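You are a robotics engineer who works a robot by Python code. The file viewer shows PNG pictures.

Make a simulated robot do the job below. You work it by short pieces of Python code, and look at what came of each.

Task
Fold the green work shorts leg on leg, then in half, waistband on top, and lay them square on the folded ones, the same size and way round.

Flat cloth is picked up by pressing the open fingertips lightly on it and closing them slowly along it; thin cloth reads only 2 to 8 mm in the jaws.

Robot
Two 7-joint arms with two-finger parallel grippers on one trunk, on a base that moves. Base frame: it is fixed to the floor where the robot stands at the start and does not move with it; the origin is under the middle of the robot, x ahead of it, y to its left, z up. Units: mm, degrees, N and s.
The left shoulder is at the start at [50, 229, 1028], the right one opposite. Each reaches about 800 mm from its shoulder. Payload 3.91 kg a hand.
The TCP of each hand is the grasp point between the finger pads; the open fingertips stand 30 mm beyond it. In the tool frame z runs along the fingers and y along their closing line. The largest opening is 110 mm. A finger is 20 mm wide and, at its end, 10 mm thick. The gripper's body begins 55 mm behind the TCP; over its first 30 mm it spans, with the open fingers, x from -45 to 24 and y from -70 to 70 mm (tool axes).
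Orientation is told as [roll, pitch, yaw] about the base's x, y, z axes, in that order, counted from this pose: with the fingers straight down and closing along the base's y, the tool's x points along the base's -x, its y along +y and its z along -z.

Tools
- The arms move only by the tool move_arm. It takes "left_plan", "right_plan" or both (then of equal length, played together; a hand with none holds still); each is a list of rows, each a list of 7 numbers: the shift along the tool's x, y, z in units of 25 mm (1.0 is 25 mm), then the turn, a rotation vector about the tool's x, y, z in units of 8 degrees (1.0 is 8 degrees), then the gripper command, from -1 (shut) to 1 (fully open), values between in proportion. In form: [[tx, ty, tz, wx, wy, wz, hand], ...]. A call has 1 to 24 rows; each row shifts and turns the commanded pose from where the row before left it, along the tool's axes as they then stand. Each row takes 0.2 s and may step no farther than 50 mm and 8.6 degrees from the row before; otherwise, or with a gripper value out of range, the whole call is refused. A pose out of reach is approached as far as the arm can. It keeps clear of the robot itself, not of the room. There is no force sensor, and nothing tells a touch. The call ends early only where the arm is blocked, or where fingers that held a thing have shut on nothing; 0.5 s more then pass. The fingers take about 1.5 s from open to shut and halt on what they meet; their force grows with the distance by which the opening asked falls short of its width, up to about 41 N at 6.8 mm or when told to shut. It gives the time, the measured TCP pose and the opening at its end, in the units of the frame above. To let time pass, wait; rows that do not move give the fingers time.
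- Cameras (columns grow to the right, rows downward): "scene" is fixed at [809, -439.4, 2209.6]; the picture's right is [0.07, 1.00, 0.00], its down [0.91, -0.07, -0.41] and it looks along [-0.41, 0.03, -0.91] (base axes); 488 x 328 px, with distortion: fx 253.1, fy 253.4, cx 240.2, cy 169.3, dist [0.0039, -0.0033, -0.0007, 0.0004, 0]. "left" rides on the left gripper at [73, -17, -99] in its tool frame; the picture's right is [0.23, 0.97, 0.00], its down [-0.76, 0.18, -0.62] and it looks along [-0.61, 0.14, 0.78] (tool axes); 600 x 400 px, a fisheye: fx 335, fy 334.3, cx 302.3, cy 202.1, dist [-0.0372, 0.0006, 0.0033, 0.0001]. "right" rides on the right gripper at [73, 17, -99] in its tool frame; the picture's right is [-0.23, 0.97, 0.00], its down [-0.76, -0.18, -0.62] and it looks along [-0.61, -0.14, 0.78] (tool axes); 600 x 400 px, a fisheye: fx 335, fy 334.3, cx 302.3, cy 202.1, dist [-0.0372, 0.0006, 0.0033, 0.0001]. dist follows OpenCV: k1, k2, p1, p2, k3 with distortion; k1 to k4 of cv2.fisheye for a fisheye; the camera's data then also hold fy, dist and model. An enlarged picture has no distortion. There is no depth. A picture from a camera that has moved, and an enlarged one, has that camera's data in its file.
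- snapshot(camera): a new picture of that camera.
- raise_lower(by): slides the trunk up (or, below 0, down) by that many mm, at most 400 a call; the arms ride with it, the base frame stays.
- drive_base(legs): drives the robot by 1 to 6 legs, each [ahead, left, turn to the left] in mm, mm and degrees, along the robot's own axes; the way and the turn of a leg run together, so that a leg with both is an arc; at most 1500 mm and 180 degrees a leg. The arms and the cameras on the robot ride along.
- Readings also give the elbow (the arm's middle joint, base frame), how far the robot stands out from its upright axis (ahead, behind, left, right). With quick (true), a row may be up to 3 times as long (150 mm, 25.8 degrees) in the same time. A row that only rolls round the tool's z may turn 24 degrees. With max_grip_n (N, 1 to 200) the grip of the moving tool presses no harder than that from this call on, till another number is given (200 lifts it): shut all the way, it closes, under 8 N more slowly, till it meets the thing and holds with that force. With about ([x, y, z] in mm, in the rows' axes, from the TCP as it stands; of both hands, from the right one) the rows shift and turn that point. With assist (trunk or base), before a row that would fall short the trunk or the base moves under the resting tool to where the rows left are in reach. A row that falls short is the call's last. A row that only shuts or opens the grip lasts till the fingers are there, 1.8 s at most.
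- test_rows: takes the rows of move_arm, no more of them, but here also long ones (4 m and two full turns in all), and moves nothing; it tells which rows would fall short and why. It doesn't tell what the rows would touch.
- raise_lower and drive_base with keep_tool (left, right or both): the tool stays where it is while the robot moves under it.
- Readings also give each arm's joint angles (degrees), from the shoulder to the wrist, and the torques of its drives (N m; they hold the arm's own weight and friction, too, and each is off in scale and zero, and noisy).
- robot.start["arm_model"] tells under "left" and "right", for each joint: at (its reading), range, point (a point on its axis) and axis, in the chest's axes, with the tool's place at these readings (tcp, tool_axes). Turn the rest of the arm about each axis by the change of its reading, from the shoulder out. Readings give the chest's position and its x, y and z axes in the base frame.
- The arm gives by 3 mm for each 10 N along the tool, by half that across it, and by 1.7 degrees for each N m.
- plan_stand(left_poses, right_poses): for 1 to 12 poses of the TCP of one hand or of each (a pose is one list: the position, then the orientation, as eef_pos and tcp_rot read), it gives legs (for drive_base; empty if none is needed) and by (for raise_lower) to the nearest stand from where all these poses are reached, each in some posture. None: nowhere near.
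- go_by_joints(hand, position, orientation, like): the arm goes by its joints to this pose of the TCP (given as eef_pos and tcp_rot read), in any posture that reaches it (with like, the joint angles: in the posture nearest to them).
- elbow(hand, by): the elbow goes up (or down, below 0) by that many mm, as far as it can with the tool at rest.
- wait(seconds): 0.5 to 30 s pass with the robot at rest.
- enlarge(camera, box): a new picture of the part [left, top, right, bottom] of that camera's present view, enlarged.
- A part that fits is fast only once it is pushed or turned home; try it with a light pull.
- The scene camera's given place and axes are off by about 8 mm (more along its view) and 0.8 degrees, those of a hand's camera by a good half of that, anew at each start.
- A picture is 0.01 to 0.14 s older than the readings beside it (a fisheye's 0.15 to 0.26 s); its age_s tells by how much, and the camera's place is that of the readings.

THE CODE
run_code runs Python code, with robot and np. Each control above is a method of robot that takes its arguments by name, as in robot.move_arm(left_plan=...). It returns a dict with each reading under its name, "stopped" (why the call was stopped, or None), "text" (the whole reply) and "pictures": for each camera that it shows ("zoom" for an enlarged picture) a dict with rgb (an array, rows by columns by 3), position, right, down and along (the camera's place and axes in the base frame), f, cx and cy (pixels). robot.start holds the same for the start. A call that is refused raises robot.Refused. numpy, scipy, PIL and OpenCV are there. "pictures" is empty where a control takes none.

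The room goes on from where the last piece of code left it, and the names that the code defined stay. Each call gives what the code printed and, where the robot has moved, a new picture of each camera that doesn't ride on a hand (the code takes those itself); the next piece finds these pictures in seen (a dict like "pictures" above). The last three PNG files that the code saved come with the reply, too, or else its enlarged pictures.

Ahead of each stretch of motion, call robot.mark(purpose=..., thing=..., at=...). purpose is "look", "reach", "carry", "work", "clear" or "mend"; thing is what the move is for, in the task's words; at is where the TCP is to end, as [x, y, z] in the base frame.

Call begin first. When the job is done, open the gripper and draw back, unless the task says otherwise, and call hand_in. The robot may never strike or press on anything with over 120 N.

Request:
begin()

```text
The code runs in /workdir/runs/start0.
time: 0.0
left_eef_pos: [496.8, 267.9, 1074.8]
left_tcp_rot: [0.1, -0.3, 0.1]
left_width: 110.0
left_joint angles: [134.4, 38.3, -117.9, 75.6, -58.3, 100.4, -148.1]
left_joint torques: [16.83, -3.94, 5.78, -1.83, 0.04, -0.11, -0.09]
left_elbow: [237.9, 407.0, 1198.8]
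right_eef_pos: [311.7, -161.9, 1117.9]
right_tcp_rot: [0.4, 0.0, -0.3]
right_width: 110.0
right_joint angles: [152.0, 41.5, -108.7, 108.6, -39.7, 99.5, -116.0]
right_joint torques: [8.09, -2.3, 3.83, -4.12, 0.06, 0.11, -0.01]
right_elbow: [170.8, -419.9, 1241.1]
trunk travel left (down, up): [-248.0, 255.0]
robot x, y, heading: [0.8, -1.0, 0.1]
stands out: [540.0, 300.0, 480.0, 490.0]
chest position: [0.1, -0.1, 1027.9]
chest axes: [[1.0, 0.0, 0.0], [0.0, 1.0, 0.0], [0.0, 0.0, 1.0]]
at 0 s; pictures: scene
```

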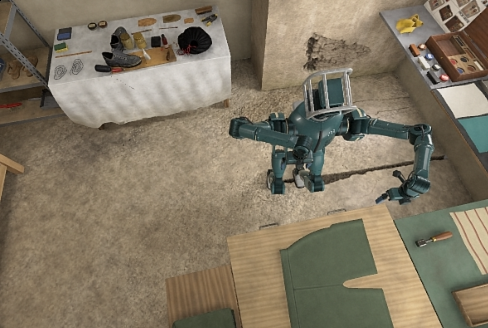

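```python
from PIL import Image
import cv2, json
print({k:v for k,v in robot.start.items() if k not in ('pictures','text')})
def save(p,name,s=1):
    im=Image.fromarray(p['rgb'])
    if s!=1: im=im.resize((int(im.width*s),int(im.height*s)),Image.LANCZOS)
    im.save(name)
z=robot.enlarge(camera='scene',box=[150,180,488,328])['pictures']['zoom']
print({k:v for k,v in z.items() if k!='rgb'}, z['rgb'].shape)
save(z,'z.png')
L=robot.snapshot(camera='left')['pictures']['left'];R=robot.snapshot(camera='right')['pictures']['right']
save(L,'l.png',1.5);save(R,'r.png',1.5)
print({k:v for k,v in L.items() if k!='rgb'})
```

```text
{'stopped': None, 'time': 0.0, 'left_eef_pos': [496.8, 267.9, 1074.8], 'left_tcp_rot': [0.1, -0.3, 0.1], 'left_width': 110.0, 'left_joint angles': [134.4, 38.3, -117.9, 75.6, -58.3, 100.4, -148.1], 'left_joint torques': [16.83, -3.94, 5.78, -1.83, 0.04, -0.11, -0.09], 'left_elbow': [237.9, 407.0, 1198.8], 'right_eef_pos': [311.7, -161.9, 1117.9], 'right_tcp_rot': [0.4, 0.0, -0.3], 'right_width': 110.0, 'right_joint angles': [152.0, 41.5, -108.7, 108.6, -39.7, 99.5, -116.0], 'right_joint torques': [8.09, -2.3, 3.83, -4.12, 0.06, 0.11, -0.01], 'right_elbow': [170.8, -419.9, 1241.1], 'trunk travel left (down, up)': [-248.0, 255.0], 'robot x, y, heading': [0.8, -1.0, 0.1], 'stands out': [540.0, 300.0, 480.0, 490.0], 'chest position': [0.1, -0.1, 1027.9], 'chest axes': [[1.0, 0.0, 0.0], [0.0, 1.0, 0.0], [0.0, 0.0, 1.0]], 'arm_model': {'left': {'at': [134.42, 38.34, -117.92, 75.64, -58.29, 100.4, -148.13], 'range': [[-66.0, 170.0], [-23.0, 147.0], [-147.0, 147.0], [2.0, 144.0], [-164.0, 164.0], [-115.0, 115.0], [-172.0, 172.0]], 'point': [[50.0, 164.6, 0.0], [50.0, 229.0, 0.0], [102.1, 286.7, 51.1], [238.0, 407.4, 171.2], [325.5, 373.2, 199.2], [496.0, 267.6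, 236.7], [496.3, 267.7, 181.7]], 'axis': [[0.0, -1.0, 0.0], [-0.7, 0.0, 0.7142], [-0.5602, -0.6203, -0.549], [0.4111, 0.3673, -0.8344], [-0.8356, 0.5176, -0.1838], [0.526, 0.8504, 0.0035], [-0.0047, -0.0012, 1.0]], 'slides': [False, False, False, False, False, False, False], 'tcp': [496.9, 267.8, 46.7], 'tool_axes': [[-1.0, -0.0023, -0.0047], [-0.0023, 1.0, 0.0012], [0.0047, 0.0012, -1.0]]}, 'right': {'at': [152.0, 41.48, -108.73, 108.56, -39.72, 99.52, -115.95], 'range': [[-66.0, 170.0], [-23.0, 147.0], [-147.0, 147.0], [2.0, 144.0], [-164.0, 164.0], [-115.0, 115.0], [-172.0, 172.0]], 'point': [[50.0, -164.6, 0.0], [50.0, -229.0, 0.0], [82.7, -290.6, 61.5], [170.6, -420.2, 213.1], [222.8, -343.4, 244.7], [311.7, -163.2, 279.7], [311.7, -162.8, 224.7]], 'axis': [[0.0, -1.0, 0.0], [0.883, 0.0, -0.4695], [0.3517, -0.6624, 0.6615], [-0.7364, 0.2405, 0.6324], [0.436, 0.8834, 0.1717], [-0.897, 0.442, 0.0037], [-0.0004, 0.0074, -1.0]], 'slides': [False, False, False, False, False, False, False], 'tcp': [311.7, -161.8, 89.7], 'tool_axes': [[-1.0, 0.0049, 0.0005], [0.0049, 1.0, 0.0074], [-0.0004, 0.0074, -1.0]]}}}
{'position': array([ 809. , -439.4, 2209.6]), 'right': array([0.0716, 0.9974, 0.    ]), 'down': array([ 0.9092, -0.0653, -0.4113]), 'along': array([-0.4103,  0.0295, -0.9115]), 'f': 365.3, 'cx': 130.2, 'cy': 83.5, 'age_s': 0.089} (327, 488, 3)
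{'position': array([ 424.4,  250.2, 1173. ]), 'right': array([-2.298e-01,  9.732e-01, -3.000e-04]), 'down': array([0.7577, 0.1792, 0.6276]), 'along': array([ 0.6108,  0.144 , -0.7785]), 'f': 335.0, 'cx': 302.3, 'cy': 202.1, 'fy': 334.3, 'dist': array([-0.0372,  0.0006,  0.0033,  0.0001]), 'model': 'fisheye', 'age_s': 0.157}
at 0 s; pictures: z.png, l.png, r.png
```

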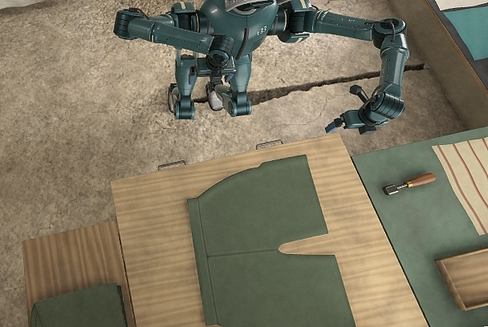

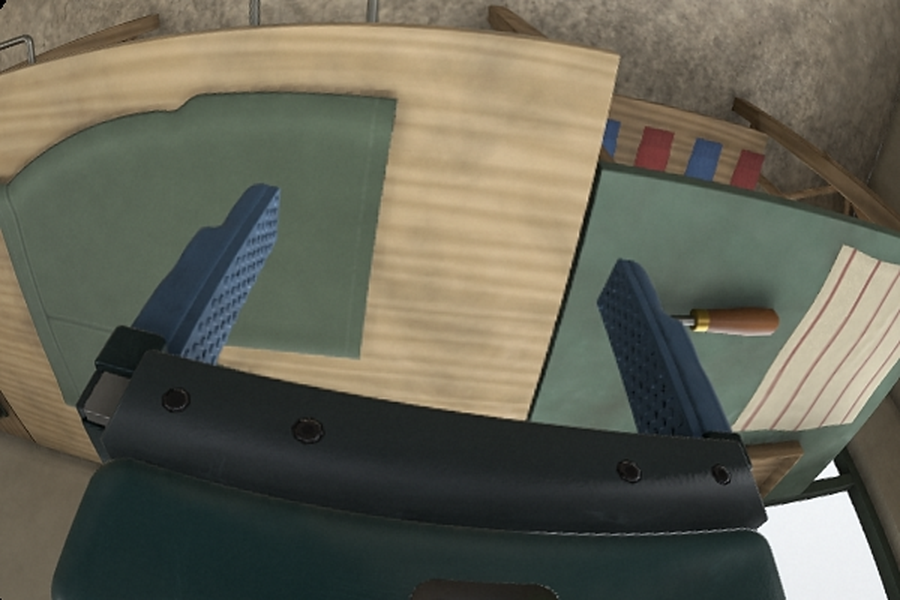

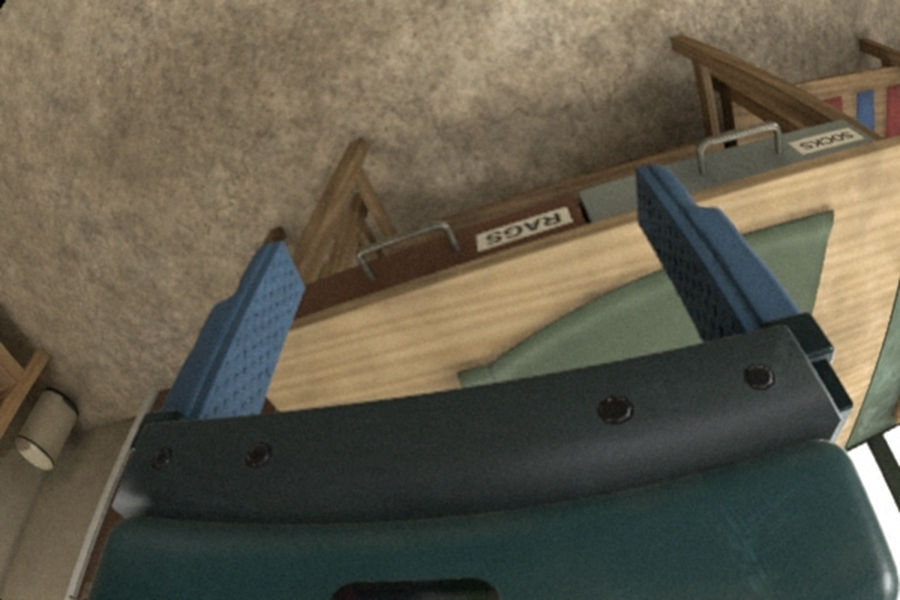

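```python
S0=robot.snapshot(camera='scene')['pictures']['scene']
print({k:v for k,v in S0.items() if k!='rgb'})
z1=robot.enlarge(camera='scene',box=[260,210,436,328])['pictures']['zoom']
z2=robot.enlarge(camera='scene',box=[150,255,260,328])['pictures']['zoom']
for z in (z1,z2): print({k:v for k,v in z.items() if k!='rgb'}, z['rgb'].shape)
save(z1,'z1.png',2);save(z2,'z2.png',2); save(S0,'s0.png',2.5)
```

```text
{'position': array([ 809. , -439.4, 2209.6]), 'right': array([0.0716, 0.9974, 0.    ]), 'down': array([ 0.9092, -0.0653, -0.4113]), 'along': array([-0.4103,  0.0295, -0.9115]), 'f': 253.1, 'cx': 240.2, 'cy': 169.3, 'fy': 253.4, 'dist': array([ 0.0039, -0.0033, -0.0007,  0.0004,  0.    ]), 'model': 'radial', 'age_s': 0.089}
{'position': array([ 809. , -439.4, 2209.6]), 'right': array([0.0716, 0.9974, 0.    ]), 'down': array([ 0.9092, -0.0653, -0.4113]), 'along': array([-0.4103,  0.0295, -0.9115]), 'f': 702.5, 'cx': -55.0, 'cy': -112.9, 'age_s': 0.089} (327, 488, 3)
{'position': array([ 809. , -439.4, 2209.6]), 'right': array([0.0716, 0.9974, 0.    ]), 'down': array([ 0.9092, -0.0653, -0.4113]), 'along': array([-0.4103,  0.0295, -0.9115]), 'f': 1122.2, 'cx': 400.2, 'cy': -377.8, 'age_s': 0.089} (327, 488, 3)
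at 0 s; pictures: z1.png, z2.png, s0.png
```

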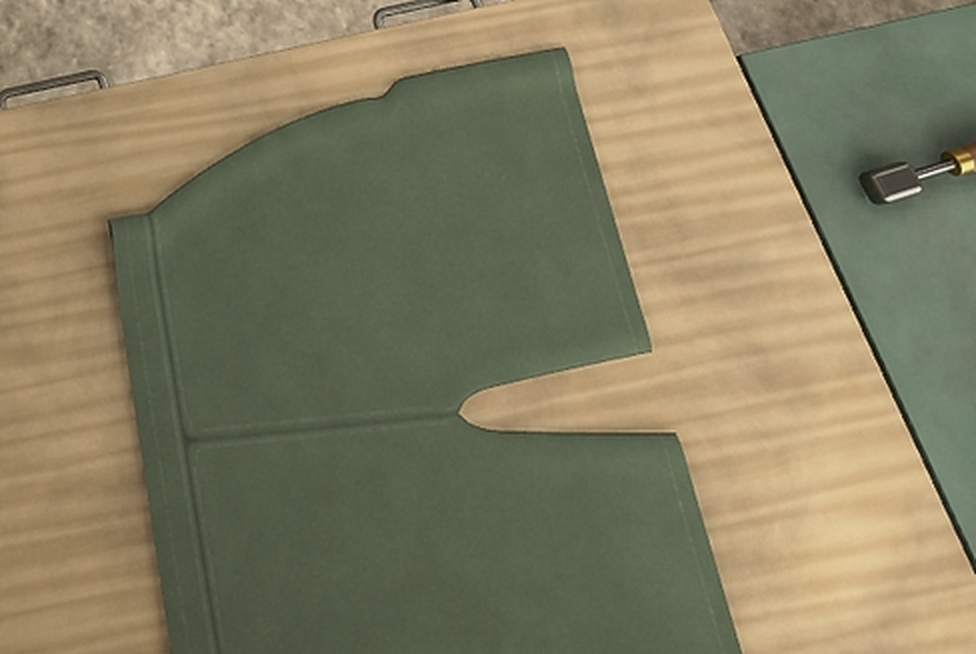

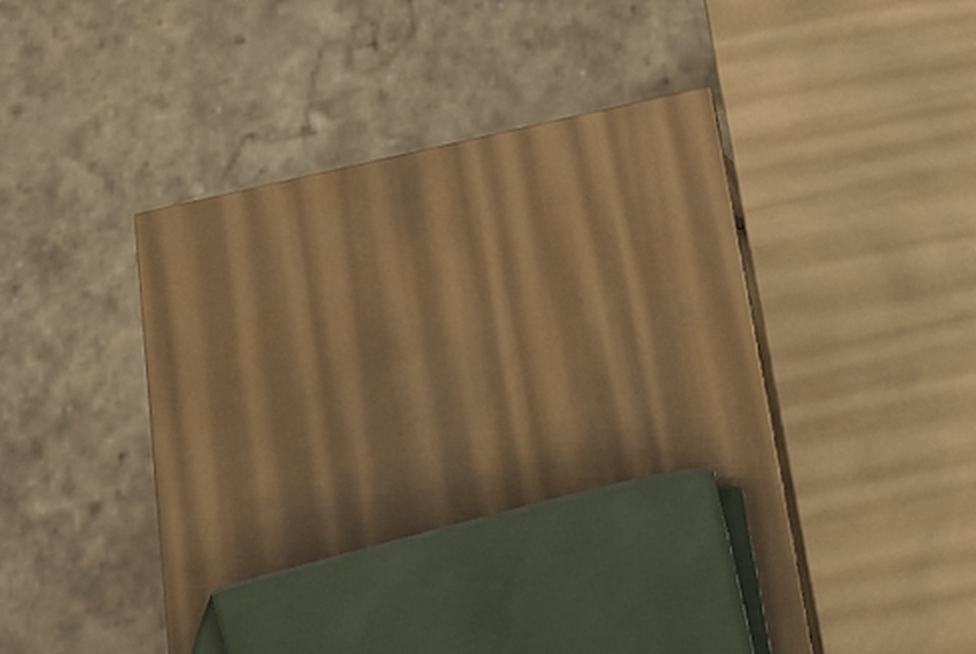

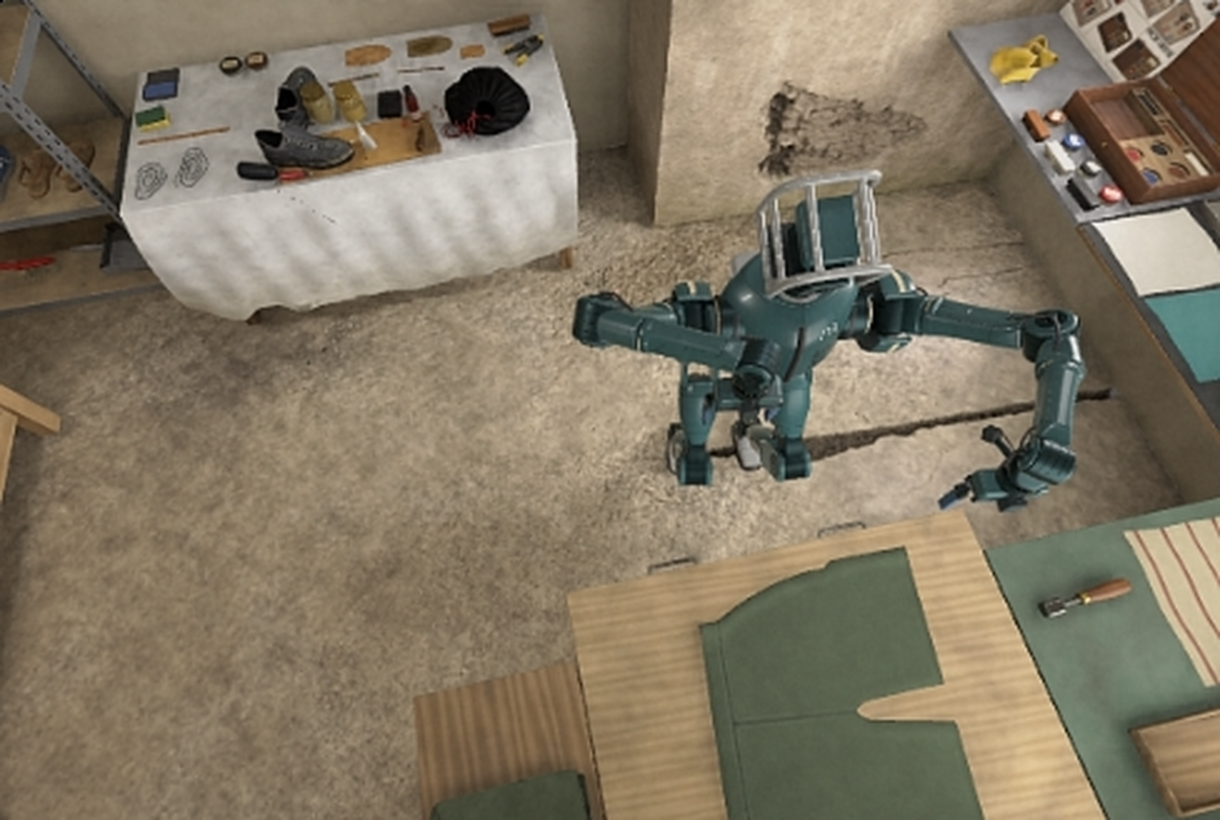

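```python
from scipy.spatial.transform import Rotation as Rot
def ray(p,uv):
    uv=np.array(uv,float).reshape(-1,1,2)
    K=np.array([[p['f'],0,p['cx']],[0,p.get('fy',p['f']),p['cy']],[0,0,1]])
    m=p.get('model')
    if m=='fisheye': n=cv2.fisheye.undistortPoints(uv,K,np.array(p['dist'],float))
    elif m=='radial': n=cv2.undistortPoints(uv,K,np.array(p['dist'],float))
    else: n=cv2.undistortPoints(uv,K,None)
    n=n.reshape(-1,2)
    d=n[:,:1]*np.array(p['right'])+n[:,1:]*np.array(p['down'])+np.array(p['along'])
    d/=np.linalg.norm(d,axis=1,keepdims=True)
    return d
def onz(p,uv,z):
    d=ray(p,uv);o=np.array(p['position'])
    P=o+d*((z-o[2])/d[:,2:3])
    return P[0] if len(P)==1 else P
def proj(p,P):
    P=np.array(P,float).reshape(-1,3)-p['position']
    c=np.stack([P@p['right'],P@p['down'],P@p['along']],1)
    m=p.get('model')
    if m=='fisheye':
        r=np.hypot(c[:,0],c[:,1]);th=np.arctan2(r,c[:,2]);k=p['dist']
        td=th*(1+k[0]*th**2+k[1]*th**4+k[2]*th**6+k[3]*th**8)
        x=c[:,0]/np.maximum(r,1e-9)*td;y=c[:,1]/np.maximum(r,1e-9)*td
        bad=th>1.45; x[bad]=1e3;y[bad]=1e3
    else:
        x=c[:,0]/c[:,2];y=c[:,1]/c[:,2]
        if m=='radial':
            k1,k2,p1,p2,k3=p['dist'];r2=x*x+y*y;f=1+k1*r2+k2*r2**2+k3*r2**3
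            x,y=x*f+2*p1*x*y+p2*(r2+2*x*x),y*f+p1*(r2+2*y*y)+2*p2*x*y
    return np.stack([x*p['f']+p['cx'],y*p.get('fy',p['f'])+p['cy']],1)
def tri(obs):
    A=np.zeros((3,3));b=np.zeros(3);Ms=[]
    for p,uv in obs:
        d=ray(p,uv)[0];M=np.eye(3)-np.outer(d,d);A+=M;b+=M@p['position'];Ms.append((M,p['position']))
    X=np.linalg.solve(A,b)
    return X.round(1),[round(float(np.linalg.norm(M@(X-o))),1) for M,o in Ms]
def px(u,v,s): return ((u+.5)/s-.5,(v+.5)/s-.5)
print(tri([(L,px(397,99,1.5)),(z1,px(566,48,2)),(R,px(833,211,1.5))]))
print(tri([(L,px(397,99,1.5)),(R,px(833,211,1.5))]))
print(tri([(L,px(360,358,1.5)),(z1,px(651,351,2))]))
print(tri([(L,px(619,55,1.5)),(S0,px(965,512,2.5))]))
print(tri([(R,px(459,374,1.5)),(z1,px(108,220,2))]))
print(tri([(L,px(8,185,1.5)),(z1,px(150,213,2)),(R,px(491,364,1.5))]))
print(tri([(L,px(48,317,1.5)),(z1,px(187,441,2))]))
def ortho(p,z,x0,x1,y0,y1,s=1.0,name=None,grid=50):
    # top view: up = +x, left = +y
    xs=np.arange(x1,x0,-1/s);ys=np.arange(y1,y0,-1/s)
    Y,X=np.meshgrid(ys,xs)
    uv=proj(p,np.stack([X.ravel(),Y.ravel(),np.full(X.size,z)],1)).astype(np.float32)
    im=cv2.remap(p['rgb'],uv[:,0].reshape(X.shape),uv[:,1].reshape(X.shape),cv2.INTER_CUBIC)
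    im=np.ascontiguousarray(im)
    if grid:
        ov=im.copy()
        for x in np.arange(np.ceil(x0/grid)*grid,x1,grid):
            r=int(round((x1-x)*s));cv2.line(ov,(0,r),(im.shape[1],r),(255,255,255),1)
        for y in np.arange(np.ceil(y0/grid)*grid,y1,grid):
            c=int(round((y1-y)*s));cv2.line(ov,(c,0),(c,im.shape[0]),(255,255,255),1)
        im=cv2.addWeighted(im,.78,ov,.22,0)
        for x in np.arange(np.ceil(x0/grid)*grid,x1,grid):
            r=int(round((x1-x)*s));cv2.putText(im,str(int(x)),(2,r-2),0,.4,(255,255,0),1)
        for y in np.arange(np.ceil(y0/grid)*grid,y1,grid):
            c=int(round((y1-y)*s));cv2.putText(im,str(int(y)),(c+2,12),0,.4,(255,255,0),1)
    if name: Image.fromarray(im).save(name)
    return im
```

```text
(array([527.9, 241.2, 817.1]), [8.6, 15.0, 8.7])
(array([526.4, 233.6, 813.1]), [3.2, 3.2])
(array([806. , 248.9, 815.9]), [11.5, 11.5])
(array([459.2, 382.3, 843.9]), [15.1, 15.1])
(array([ 657.9, -228.2,  814.1]), [7.7, 7.7])
(array([ 654.8, -188.3,  813. ]), [2.2, 8.7, 9.3])
(array([ 850.7, -179. ,  814.4]), [4.7, 4.7])
at 0 s; pictures: none, as the robot has not moved
```

```python
z0=robot.enlarge(camera='scene',box=[160,195,420,328])['pictures']['zoom']
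a=ortho(z0,812,400,1250,-950,500,.8,'o1.png',100)
a=ortho(L,812,400,1250,-550,500,.9,'o2.png',100)
a=ortho(R,812,400,1250,-550,500,.9,'o3.png',100)
```

```text
at 0 s; pictures: o1.png, o2.png, o3.png
```

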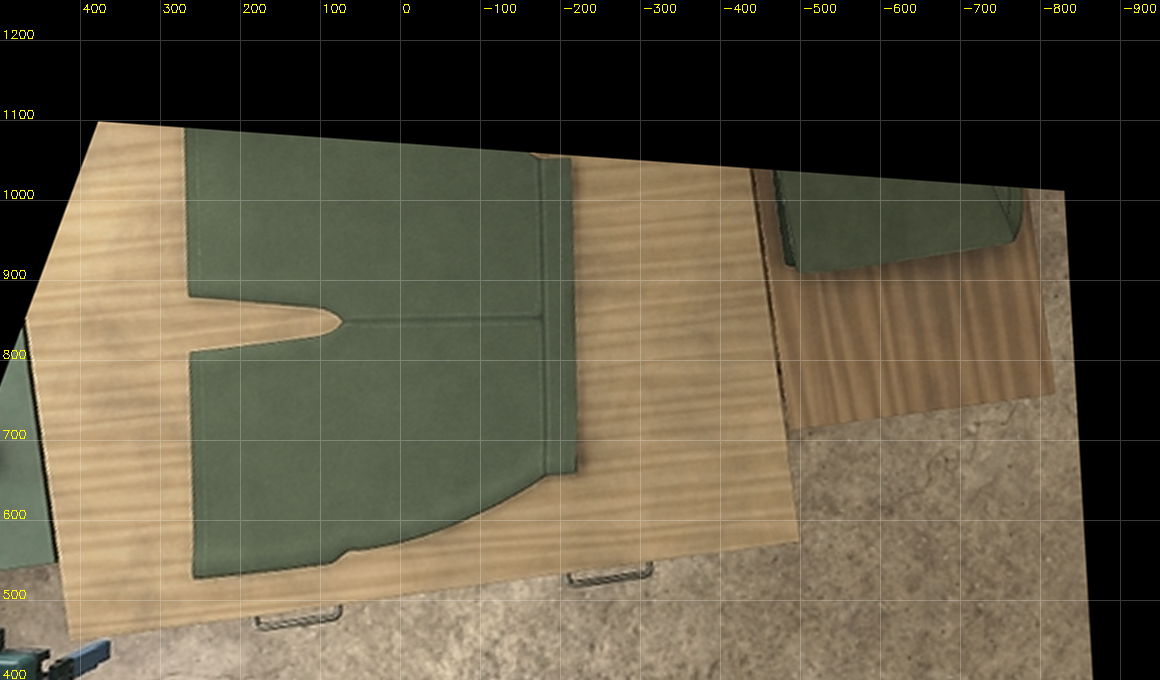

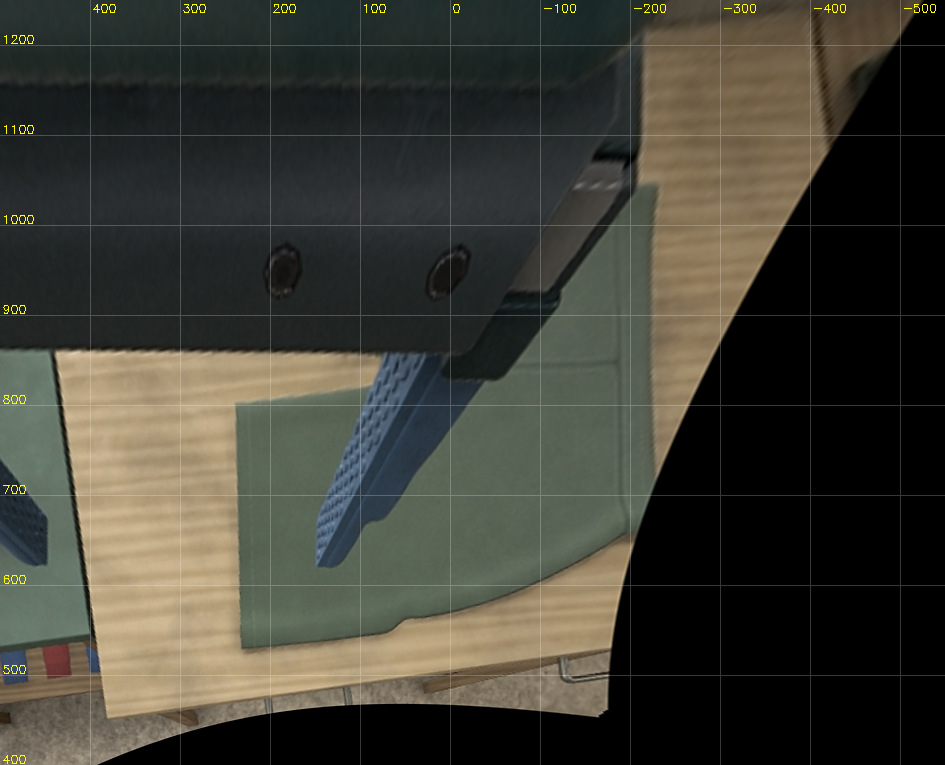

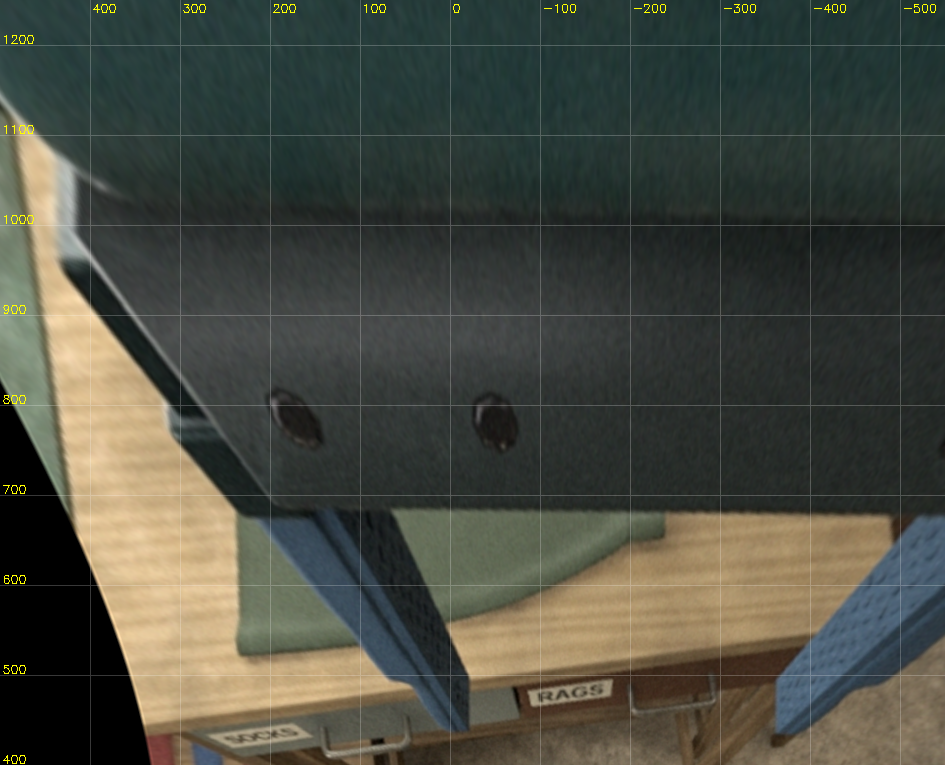

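```python
zb=robot.enlarge(camera='scene',box=[235,115,385,215])['pictures']['zoom']
save(zb,'zb.png',2.2)
a=ortho(S0,0,-700,1300,-1900,900,.4,'o1.png',200)
a=ortho(zb,100,-400,500,-500,500,.9,'o2.png',100)
print(robot.plan_stand(left_poses=[[1140,220,850,0,-30,0]],right_poses=[[1030,-210,850,0,-30,0]]))
print(robot.plan_stand(left_poses=[[1140,220,850,0,0,0]],right_poses=[[1030,-210,850,0,0,0]]))
print(robot.plan_stand(left_poses=[[545,215,840,0,0,0]],right_poses=[[675,-210,840,0,0,0]]))
```

```text
{'stopped': None, 'text': 'legs: None\nby: None', 'legs': None, 'by': None, 'pictures': {}}
{'stopped': None, 'text': 'legs: None\nby: None', 'legs': None, 'by': None, 'pictures': {}}
{'stopped': None, 'text': 'legs: [[150.0, 0.0, 0.0]]\nby: 0.0', 'legs': [[150.0, 0.0, 0.0]], 'by': 0.0, 'pictures': {}}
at 0 s; pictures: scene, zb.png, o1.png, o2.png
```

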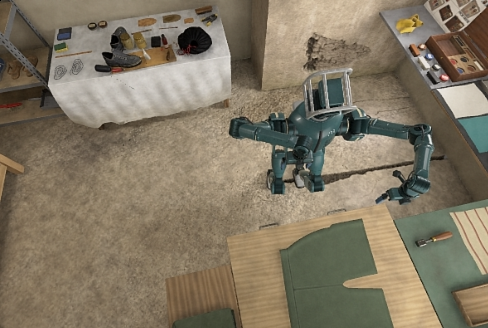

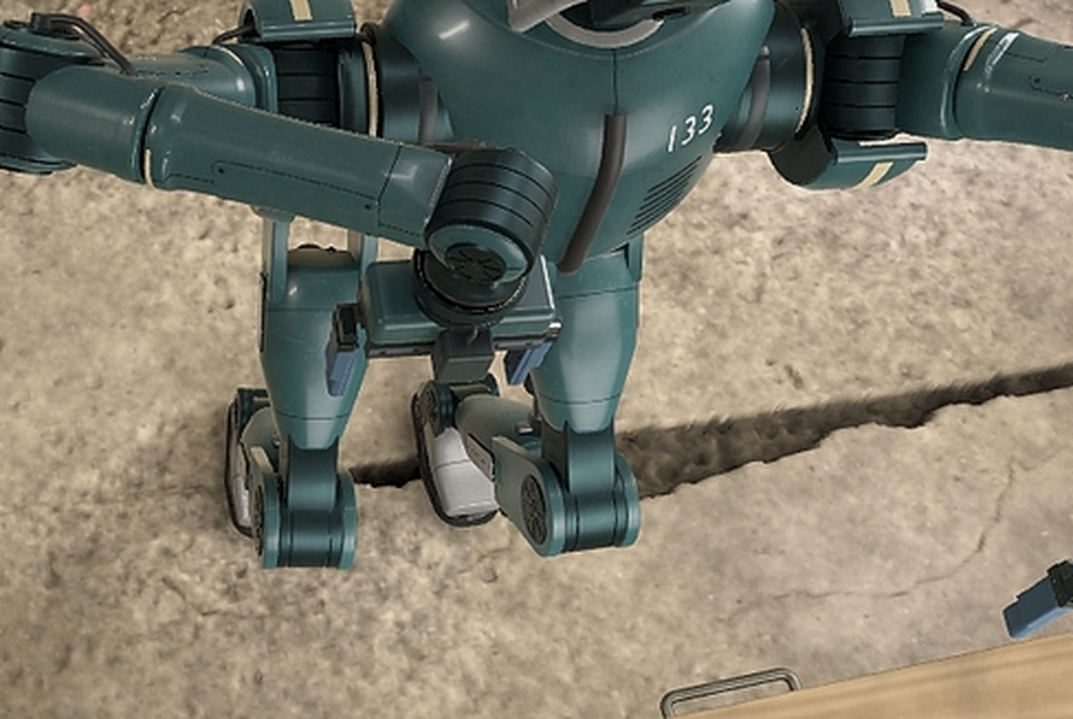

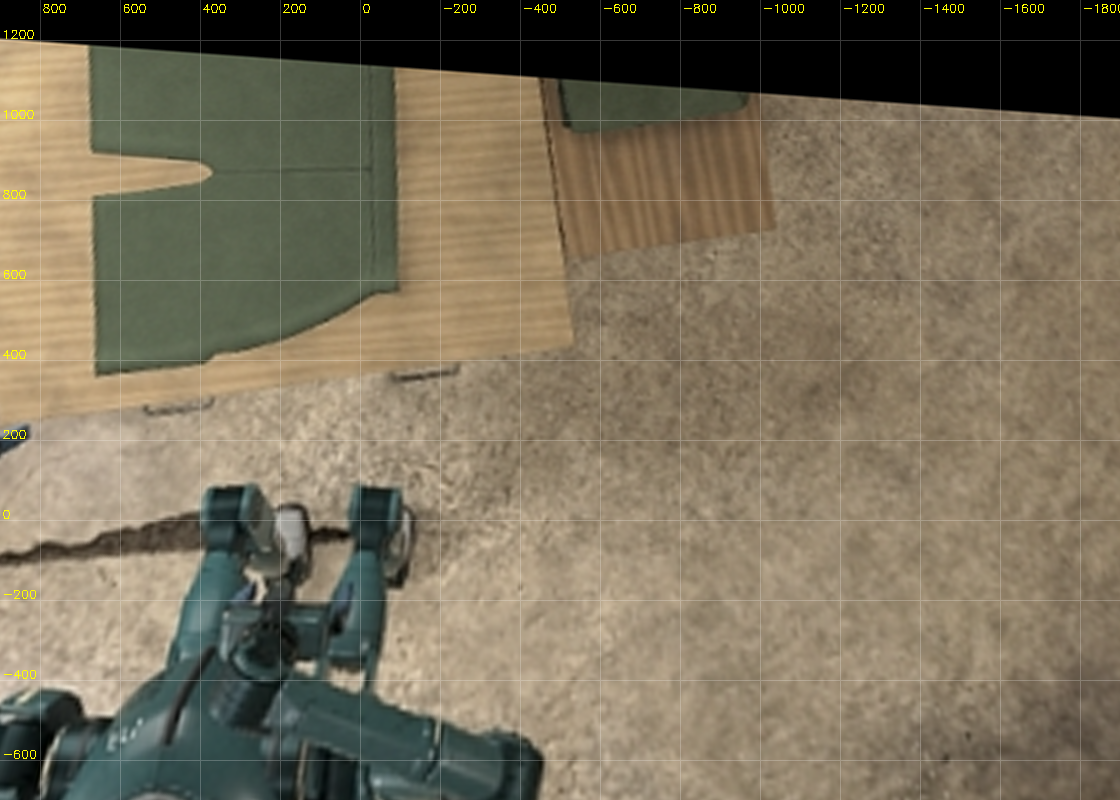

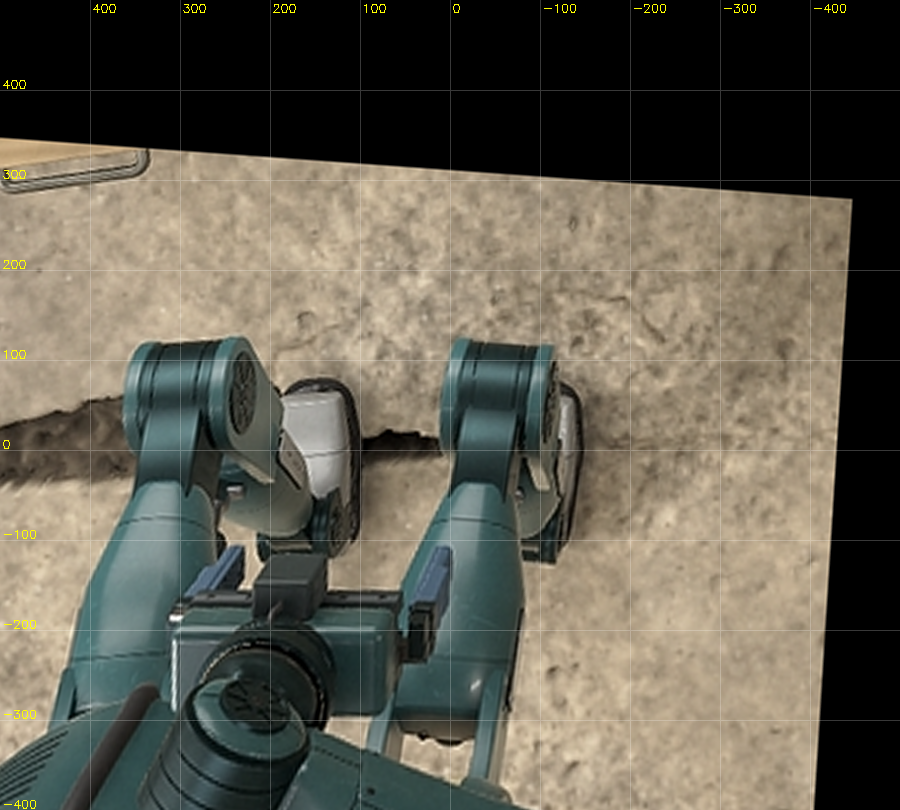

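```python
def ony(p,uv,y):
    d=ray(p,uv)[0];o=np.array(p['position']);return (o+d*((y-o[1])/d[1])).round(0)
for uv in [(570,270),(600,200),(615,115),(615,50)]: print('chest',ony(zb,px(*uv,2.2),15))
print('knee',ony(zb,px(590,548,2.2),125),ony(zb,px(315,568,2.2),-100))
for uv in [(360,142),(680,42),(275,232),(865,42)]: print('foot',onz(R,px(*uv,1.5),20).round(0))
print('footL',onz(L,px(495,10,1.5),20).round(0),onz(L,px(155,18,1.5),20).round(0))
print('handle',tri([(R,px(700,145,1.5)),(z1,px(378,12,2))]),tri([(R,px(447,225,1.5)),(z1,px(100,73,2))]))
AM=robot.start['arm_model']
def fk(h,q):
    m=AM[h];Rm=np.eye(3);t=np.zeros(3);pts=[];axs=[]
    for i in range(7):
        a=np.array(m['axis'][i]);a=a/np.linalg.norm(a);p=np.array(m['point'][i])
        pts.append(Rm@p+t);axs.append(Rm@a)
        Ri=Rot.from_rotvec(a*np.radians(q[i]-m['at'][i])).as_matrix()
        t=t+Rm@(p-Ri@p);Rm=Rm@Ri
    return Rm@np.array(m['tcp'])+t,Rm@np.array(m['tool_axes']).T,np.array(pts),np.array(axs)
R0=np.diag([-1.,1,-1])
def Rm(rpy): return Rot.from_euler('xyz',rpy,degrees=True).as_matrix()@R0
def rpy(M): return Rot.from_matrix(M@R0.T).as_euler('xyz',degrees=True)
print(Rm(robot.start['left_tcp_rot']).T.round(4),AM['left']['tool_axes'])
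print(Rm([0,-30,0])[:,2])
```

```text
chest [183.  15. 979.]
chest [ 173.   15. 1068.]
chest [ 139.   15. 1129.]
chest [ 102.   15. 1154.]
knee [275. 125. 578.] [ 208. -100.  370.]
foot [ 602. -467.   20.]
foot [491. 381.  20.]
foot [ 789. -795.   20.]
foot [ 489. 1060.   20.]
footL [498. 361.  20.] [ 614. -465.   20.]
handle (array([461.9,  98.1, 730.7]), [11.4, 11.4]) (array([ 502.6, -204.8,  741.3]), [7.5, 7.5])
[[-1.     -0.0017 -0.0052]
 [-0.0018  1.      0.0017]
 [ 0.0052  0.0018 -1.    ]] [[-1.0, -0.0023, -0.0047], [-0.0023, 1.0, 0.0012], [0.0047, 0.0012, -1.0]]
[ 0.5        0.        -0.8660254]
at 0 s; pictures: none, as the robot has not moved
```

```python
from scipy.optimize import least_squares
from scipy.spatial.transform import Slerp
from scipy.interpolate import CubicSpline, PchipInterpolator
ST=dict(robot.start)
def upd(r):
    for k,v in r.items():
        if k not in('pictures','text'): ST[k]=v
    return r
def show(r):
    print('stopped',r.get('stopped'),'t',r.get('time'))
    for h in('left','right'): print(h,r[h+'_eef_pos'],r[h+'_tcp_rot'],'w',r[h+'_width'],'q',r[h+'_joint angles'],'tq',r[h+'_joint torques'])
    print('base',r['robot x, y, heading'],'chest',r['chest position'],'out',r['stands out'])
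def ik(h,P,M,base,q0):
    bx,by,hd,cz=base;Rb=Rot.from_euler('z',hd,degrees=True).as_matrix()
    Pl=Rb.T@(np.array(P,float)-[bx,by,cz]);Ml=Rb.T@M
    rg=np.array(AM[h]['range']);q0=np.clip(q0,rg[:,0]+3.1,rg[:,1]-3.1)
    def f(q):
        p,Mm,_,_=fk(h,q)
        return np.r_[p-Pl,Rot.from_matrix(Mm@Ml.T).as_rotvec()*300,(q-q0)*0.01]
    s=least_squares(f,q0,bounds=(rg[:,0]+3,rg[:,1]-3))
    return s.x,np.linalg.norm(s.fun[:6])
def Rz(a): return Rot.from_euler('z',a,degrees=True).as_matrix()
def Ry(a): return Rot.from_euler('y',a,degrees=True).as_matrix()
def Rx(a): return Rot.from_euler('x',a,degrees=True).as_matrix()
def ori(yaw,fwd=0,left=0): # fingers down, yawed, then leaning so that the tips point fwd (+x) / left (+y)
    return Rx(left)@Ry(-fwd)@Rz(yaw)@R0
for base in [(260,0,0,1028),(260,0,0,1130),(260,0,0,1180)]:
    print(base)
    for h,ps in (('left',[((560,210,843),ori(90)),((500,210,1000),ori(90,20)),((560,210,1140),ori(90,10)),((890,215,860),ori(90,0))]),
                 ('right',[((640,-260,1130),Rm([0,-30,-33])),((680,-205,843),ori(-90)),((540,-205,1000),ori(-90,20)),((775,-205,860),ori(-90,-15))])):
        q=np.array(AM[h]['at'])
        for P,M in ps:
            q,e=ik(h,P,M,base,q);print('  ',h,P,q.round(0),round(e,1))
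```

```text
(260, 0, 0, 1028)
   left (560, 210, 843) [ 128.   56. -130.  139.  -82.   70.  -16.] 0.0
   left (500, 210, 1000) [ 167.   59. -121.  141.  -54.   84.  -18.] 39.5
   left (560, 210, 1140) [ 165.   49. -116.  113.  -43.   99.  -32.] 0.0
   left (890, 215, 860) [ 105.   16. -126.   44.  -57.   80.  -70.] 0.0
   right (640, -260, 1130) [ 160.   48. -119.  114.  -70.   98.  -94.] 0.0
   right (680, -205, 843) [ 125.   42. -133.  113.  -72.   65.  -33.] 0.0
   right (540, -205, 1000) [ 154.   60. -113.  141.  -64.   84.  -15.] 14.5
   right (775, -205, 860) [ 108.   29. -119.   73.  -60.   89.  -54.] 0.0
(260, 0, 0, 1130)
   left (560, 210, 843) [  98.   57. -122.  135. -106.   69.  -10.] 0.0
   left (500, 210, 1000) [ 160.   44. -144.  141.  -68.   59.  -18.] 89.8
   left (560, 210, 1140) [ 167.   52. -130.  130.  -50.   83.  -29.] 0.0
   left (890, 215, 860) [  95.   14. -131.   41.  -55.   69.  -72.] 0.0
   right (640, -260, 1130) [ 152.   54. -122.  129.  -81.   91.  -83.] 0.0
   right (680, -205, 843) [ 107.   42. -131.  110.  -87.   59.  -27.] 0.0
   right (540, -205, 1000) [ 125.   59. -110.  141.  -85.   81.  -10.] 57.3
   right (775, -205, 860) [  91.   30. -110.   70.  -73.   85.  -53.] 0.0
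(260, 0, 0, 1180)
   left (560, 210, 843) [  86.   56. -120.  131. -115.   67.  -10.] 0.0
   left (500, 210, 1000) [ 142.   42. -144.  141.  -87.   55.   -7.] 98.1
   left (560, 210, 1140) [ 161.   55. -131.  137.  -59.   78.  -24.] 0.0
   left (890, 215, 860) [  88.   12. -128.   34.  -58.   67.  -73.] 0.0
   right (640, -260, 1130) [ 145.   56. -124.  134.  -89.   87.  -77.] 0.0
   right (680, -205, 843) [  98.   41. -129.  106.  -94.   56.  -26.] 0.0
   right (540, -205, 1000) [ 111.   58. -111.  141.  -99.   79.   -7.] 63.8
   right (775, -205, 860) [  83.   29. -105.   66.  -79.   83.  -54.] 0.0
at 0 s; pictures: none, as the robot has not moved
```

```python
robot.mark(purpose='reach',thing='green work shorts',at=[727,268,1075])
r=upd(robot.drive_base(legs=[[230,0,0]]));show(r)
def snap(c): return robot.snapshot(camera=c)['pictures'][c]
L1=snap('left');R1=snap('right')
save(L1,'l.png',1.5);save(R1,'r.png',1.5)
a=ortho(L1,812,600,1400,-700,500,.9,'o2.png',100)
```

```text
stopped None t 2.0
left [726.6, 267.7, 1074.7] [0.1, -0.2, 0.1] w 110.0 q [134.4, 38.3, -117.9, 75.6, -58.3, 100.4, -148.1] tq [16.9, -3.25, 5.71, -1.53, 0.06, -0.1, -0.12]
right [541.4, -161.8, 1117.8] [0.4, 0.0, -0.3] w 110.0 q [152.0, 41.5, -108.7, 108.6, -39.7, 99.5, -115.9] tq [8.12, -2.14, 3.84, -3.83, 0.0, 0.1, 0.03]
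base [231.6, 1.6, -0.2] chest [229.9, 0.1, 1028.0] out [540.0, 300.0, 480.0, 490.0]
at 2 s; pictures: scene, l.png, r.png, o2.png
```

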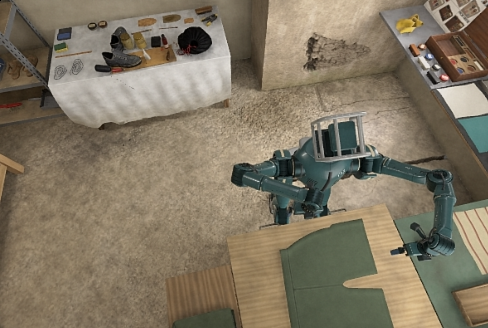

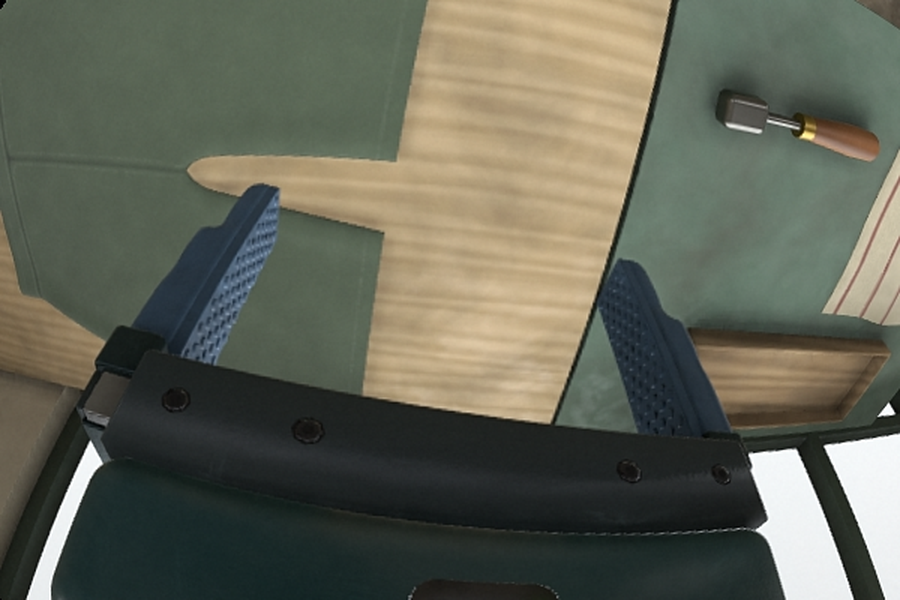

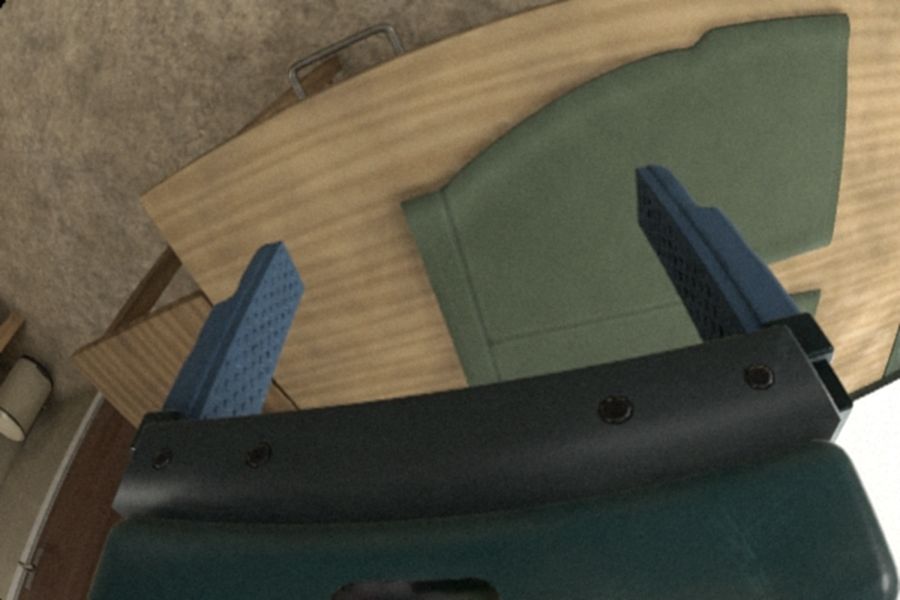

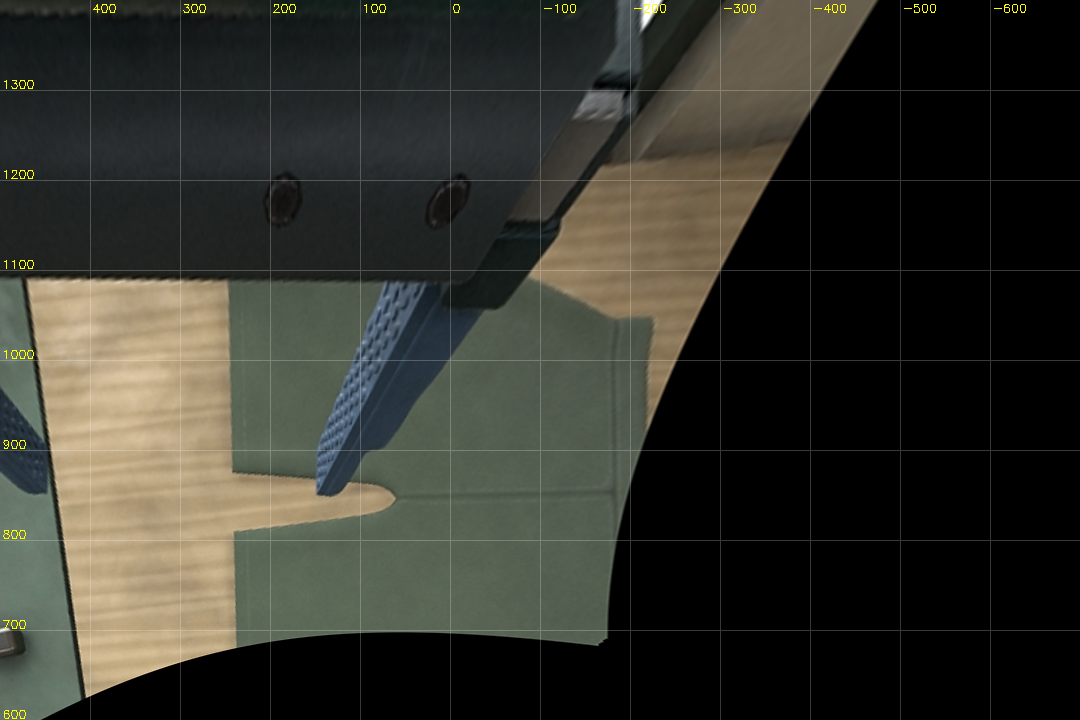

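```python
CMD={}
def sync(h):
    CMD[h]=[np.array(ST[h+'_eef_pos'],float),Rm(ST[h+'_tcp_rot']),CMD[h][2] if h in CMD else 110.]
sync('left');sync('right')
def g_of(w): return float(np.clip(w/55.-1,-1,1))
def path(h,wps,n,ease=True,ts=None):
    """wps: list of (P,M,w) after the present command; gives n poses on a smooth curve"""
    P=[CMD[h][0]];M=[CMD[h][1]];W=[CMD[h][2]]
    for p,m,w in wps:
        P.append(np.array(p,float) if p is not None else P[-1]);M.append(m if m is not None else M[-1]);W.append(w if w is not None else W[-1])
    P=np.array(P)
    if ts is None:
        d=[max(np.linalg.norm(P[i+1]-P[i])/50,np.degrees(Rot.from_matrix(M[i].T@M[i+1]).magnitude())/8.6,1e-3) for i in range(len(P)-1)]
        ts=np.r_[0,np.cumsum(d)]
    else: ts=np.r_[0,ts]
    ts=np.array(ts,float)/ts[-1]
    u=np.arange(1,n+1)/n
    if ease: u=0.6*u+0.4*(3*u**2-2*u**3)
    u=np.clip(u,0,1)
    Ps=PchipInterpolator(ts,P)(u);Ms=Slerp(ts,Rot.from_matrix(np.array(M)))(u).as_matrix();Ws=np.interp(u,ts,W)
    return list(zip(Ps,Ms,Ws))
def rows(h,poses):
    p,m,_=CMD[h];out=[]
    for P,M,w in poses:
        t=m.T@(P-p)/25;rv=np.degrees(Rot.from_matrix(m.T@M).as_rotvec())/8
        out.append([*map(float,t),*map(float,rv),g_of(w)]);p,m=P,M
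    return out
def plans(l,r):
    kw={}
    if l is not None: kw['left_plan']=rows('left',l)
    if r is not None: kw['right_plan']=rows('right',r)
    return kw
def test(l=None,r=None):
    kw=plans(l,r)
    for k,v in kw.items():
        v=np.array(v);print(k,'max step',(np.linalg.norm(v[:,:3],axis=1).max()*25).round(1),(np.linalg.norm(v[:,3:6],axis=1).max()*8).round(1))
    t=robot.test_rows(**kw);print(t['text']);return t
def go(l=None,r=None,quiet=False,**extra):
    res=upd(robot.move_arm(**plans(l,r),**extra))
    for h,ps in(('left',l),('right',r)):
        if ps is not None:
            CMD[h]=[np.array(ps[-1][0]),ps[-1][1],ps[-1][2]]
            print(h,'off',(np.array(res[h+'_eef_pos'])-CMD[h][0]).round(1),np.degrees(Rot.from_matrix(Rm(res[h+'_tcp_rot'])@CMD[h][1].T).as_rotvec()).round(1))
    if not quiet: show(res)
    if res['stopped']: print(res['text'][:600])
    return res
pl=path('left',[((560,215,960),ori(90),60)],14)
pr=path('right',[((640,-240,1090),Rm([0,-32,-35]),110)],14)
test(pl,pr)
```

```text
left_plan max step 17.9 7.7
right_plan max step 11.0 4.0
every row is in reach
at 2 s; pictures: scene
```

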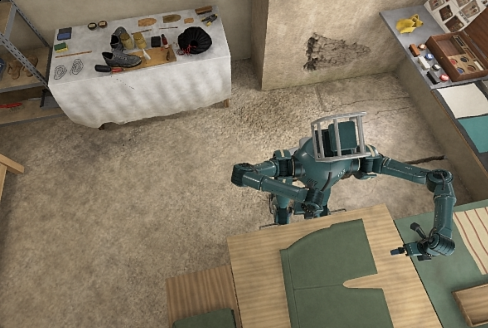

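```python
robot.mark(purpose='reach',thing='near hem and waistband corners of the green work shorts',at=[560,215,960])
go(pl,pr)
L2=snap('left');R2=snap('right')
save(L2,'l.png',1.5);save(R2,'r.png',1.5)
zs=robot.enlarge(camera='right',box=[200,100,425,250])['pictures']['zoom'];save(zs,'zs.png',1.7)
```

```text
left off [ 0.6  0.  -0.5] [-0.  -0.2  0. ]
right off [ 0.7  0.2 -0.2] [ 0.  -0.1  0.2]
stopped None t 5.5
left [560.6, 215.0, 959.5] [-0.2, 0.0, 90.0] w 59.3 q [141.8, 54.9, -122.7, 127.7, -60.9, 83.5, -27.3] tq [10.5, -4.63, 5.23, -1.97, 0.07, -0.12, -0.13]
right [640.7, -239.8, 1089.8] [0.1, -32.1, -34.9] w 110.0 q [152.0, 45.0, -118.0, 115.7, -77.1, 94.0, -86.3] tq [8.45, -3.6, 4.22, -4.19, -0.53, 0.08, 0.0]
base [226.5, 0.8, 0.1] chest [230.2, 0.1, 1028.8] out [470.0, 300.0, 540.0, 500.0]
at 5 s; pictures: scene, l.png, r.png, zs.png
```

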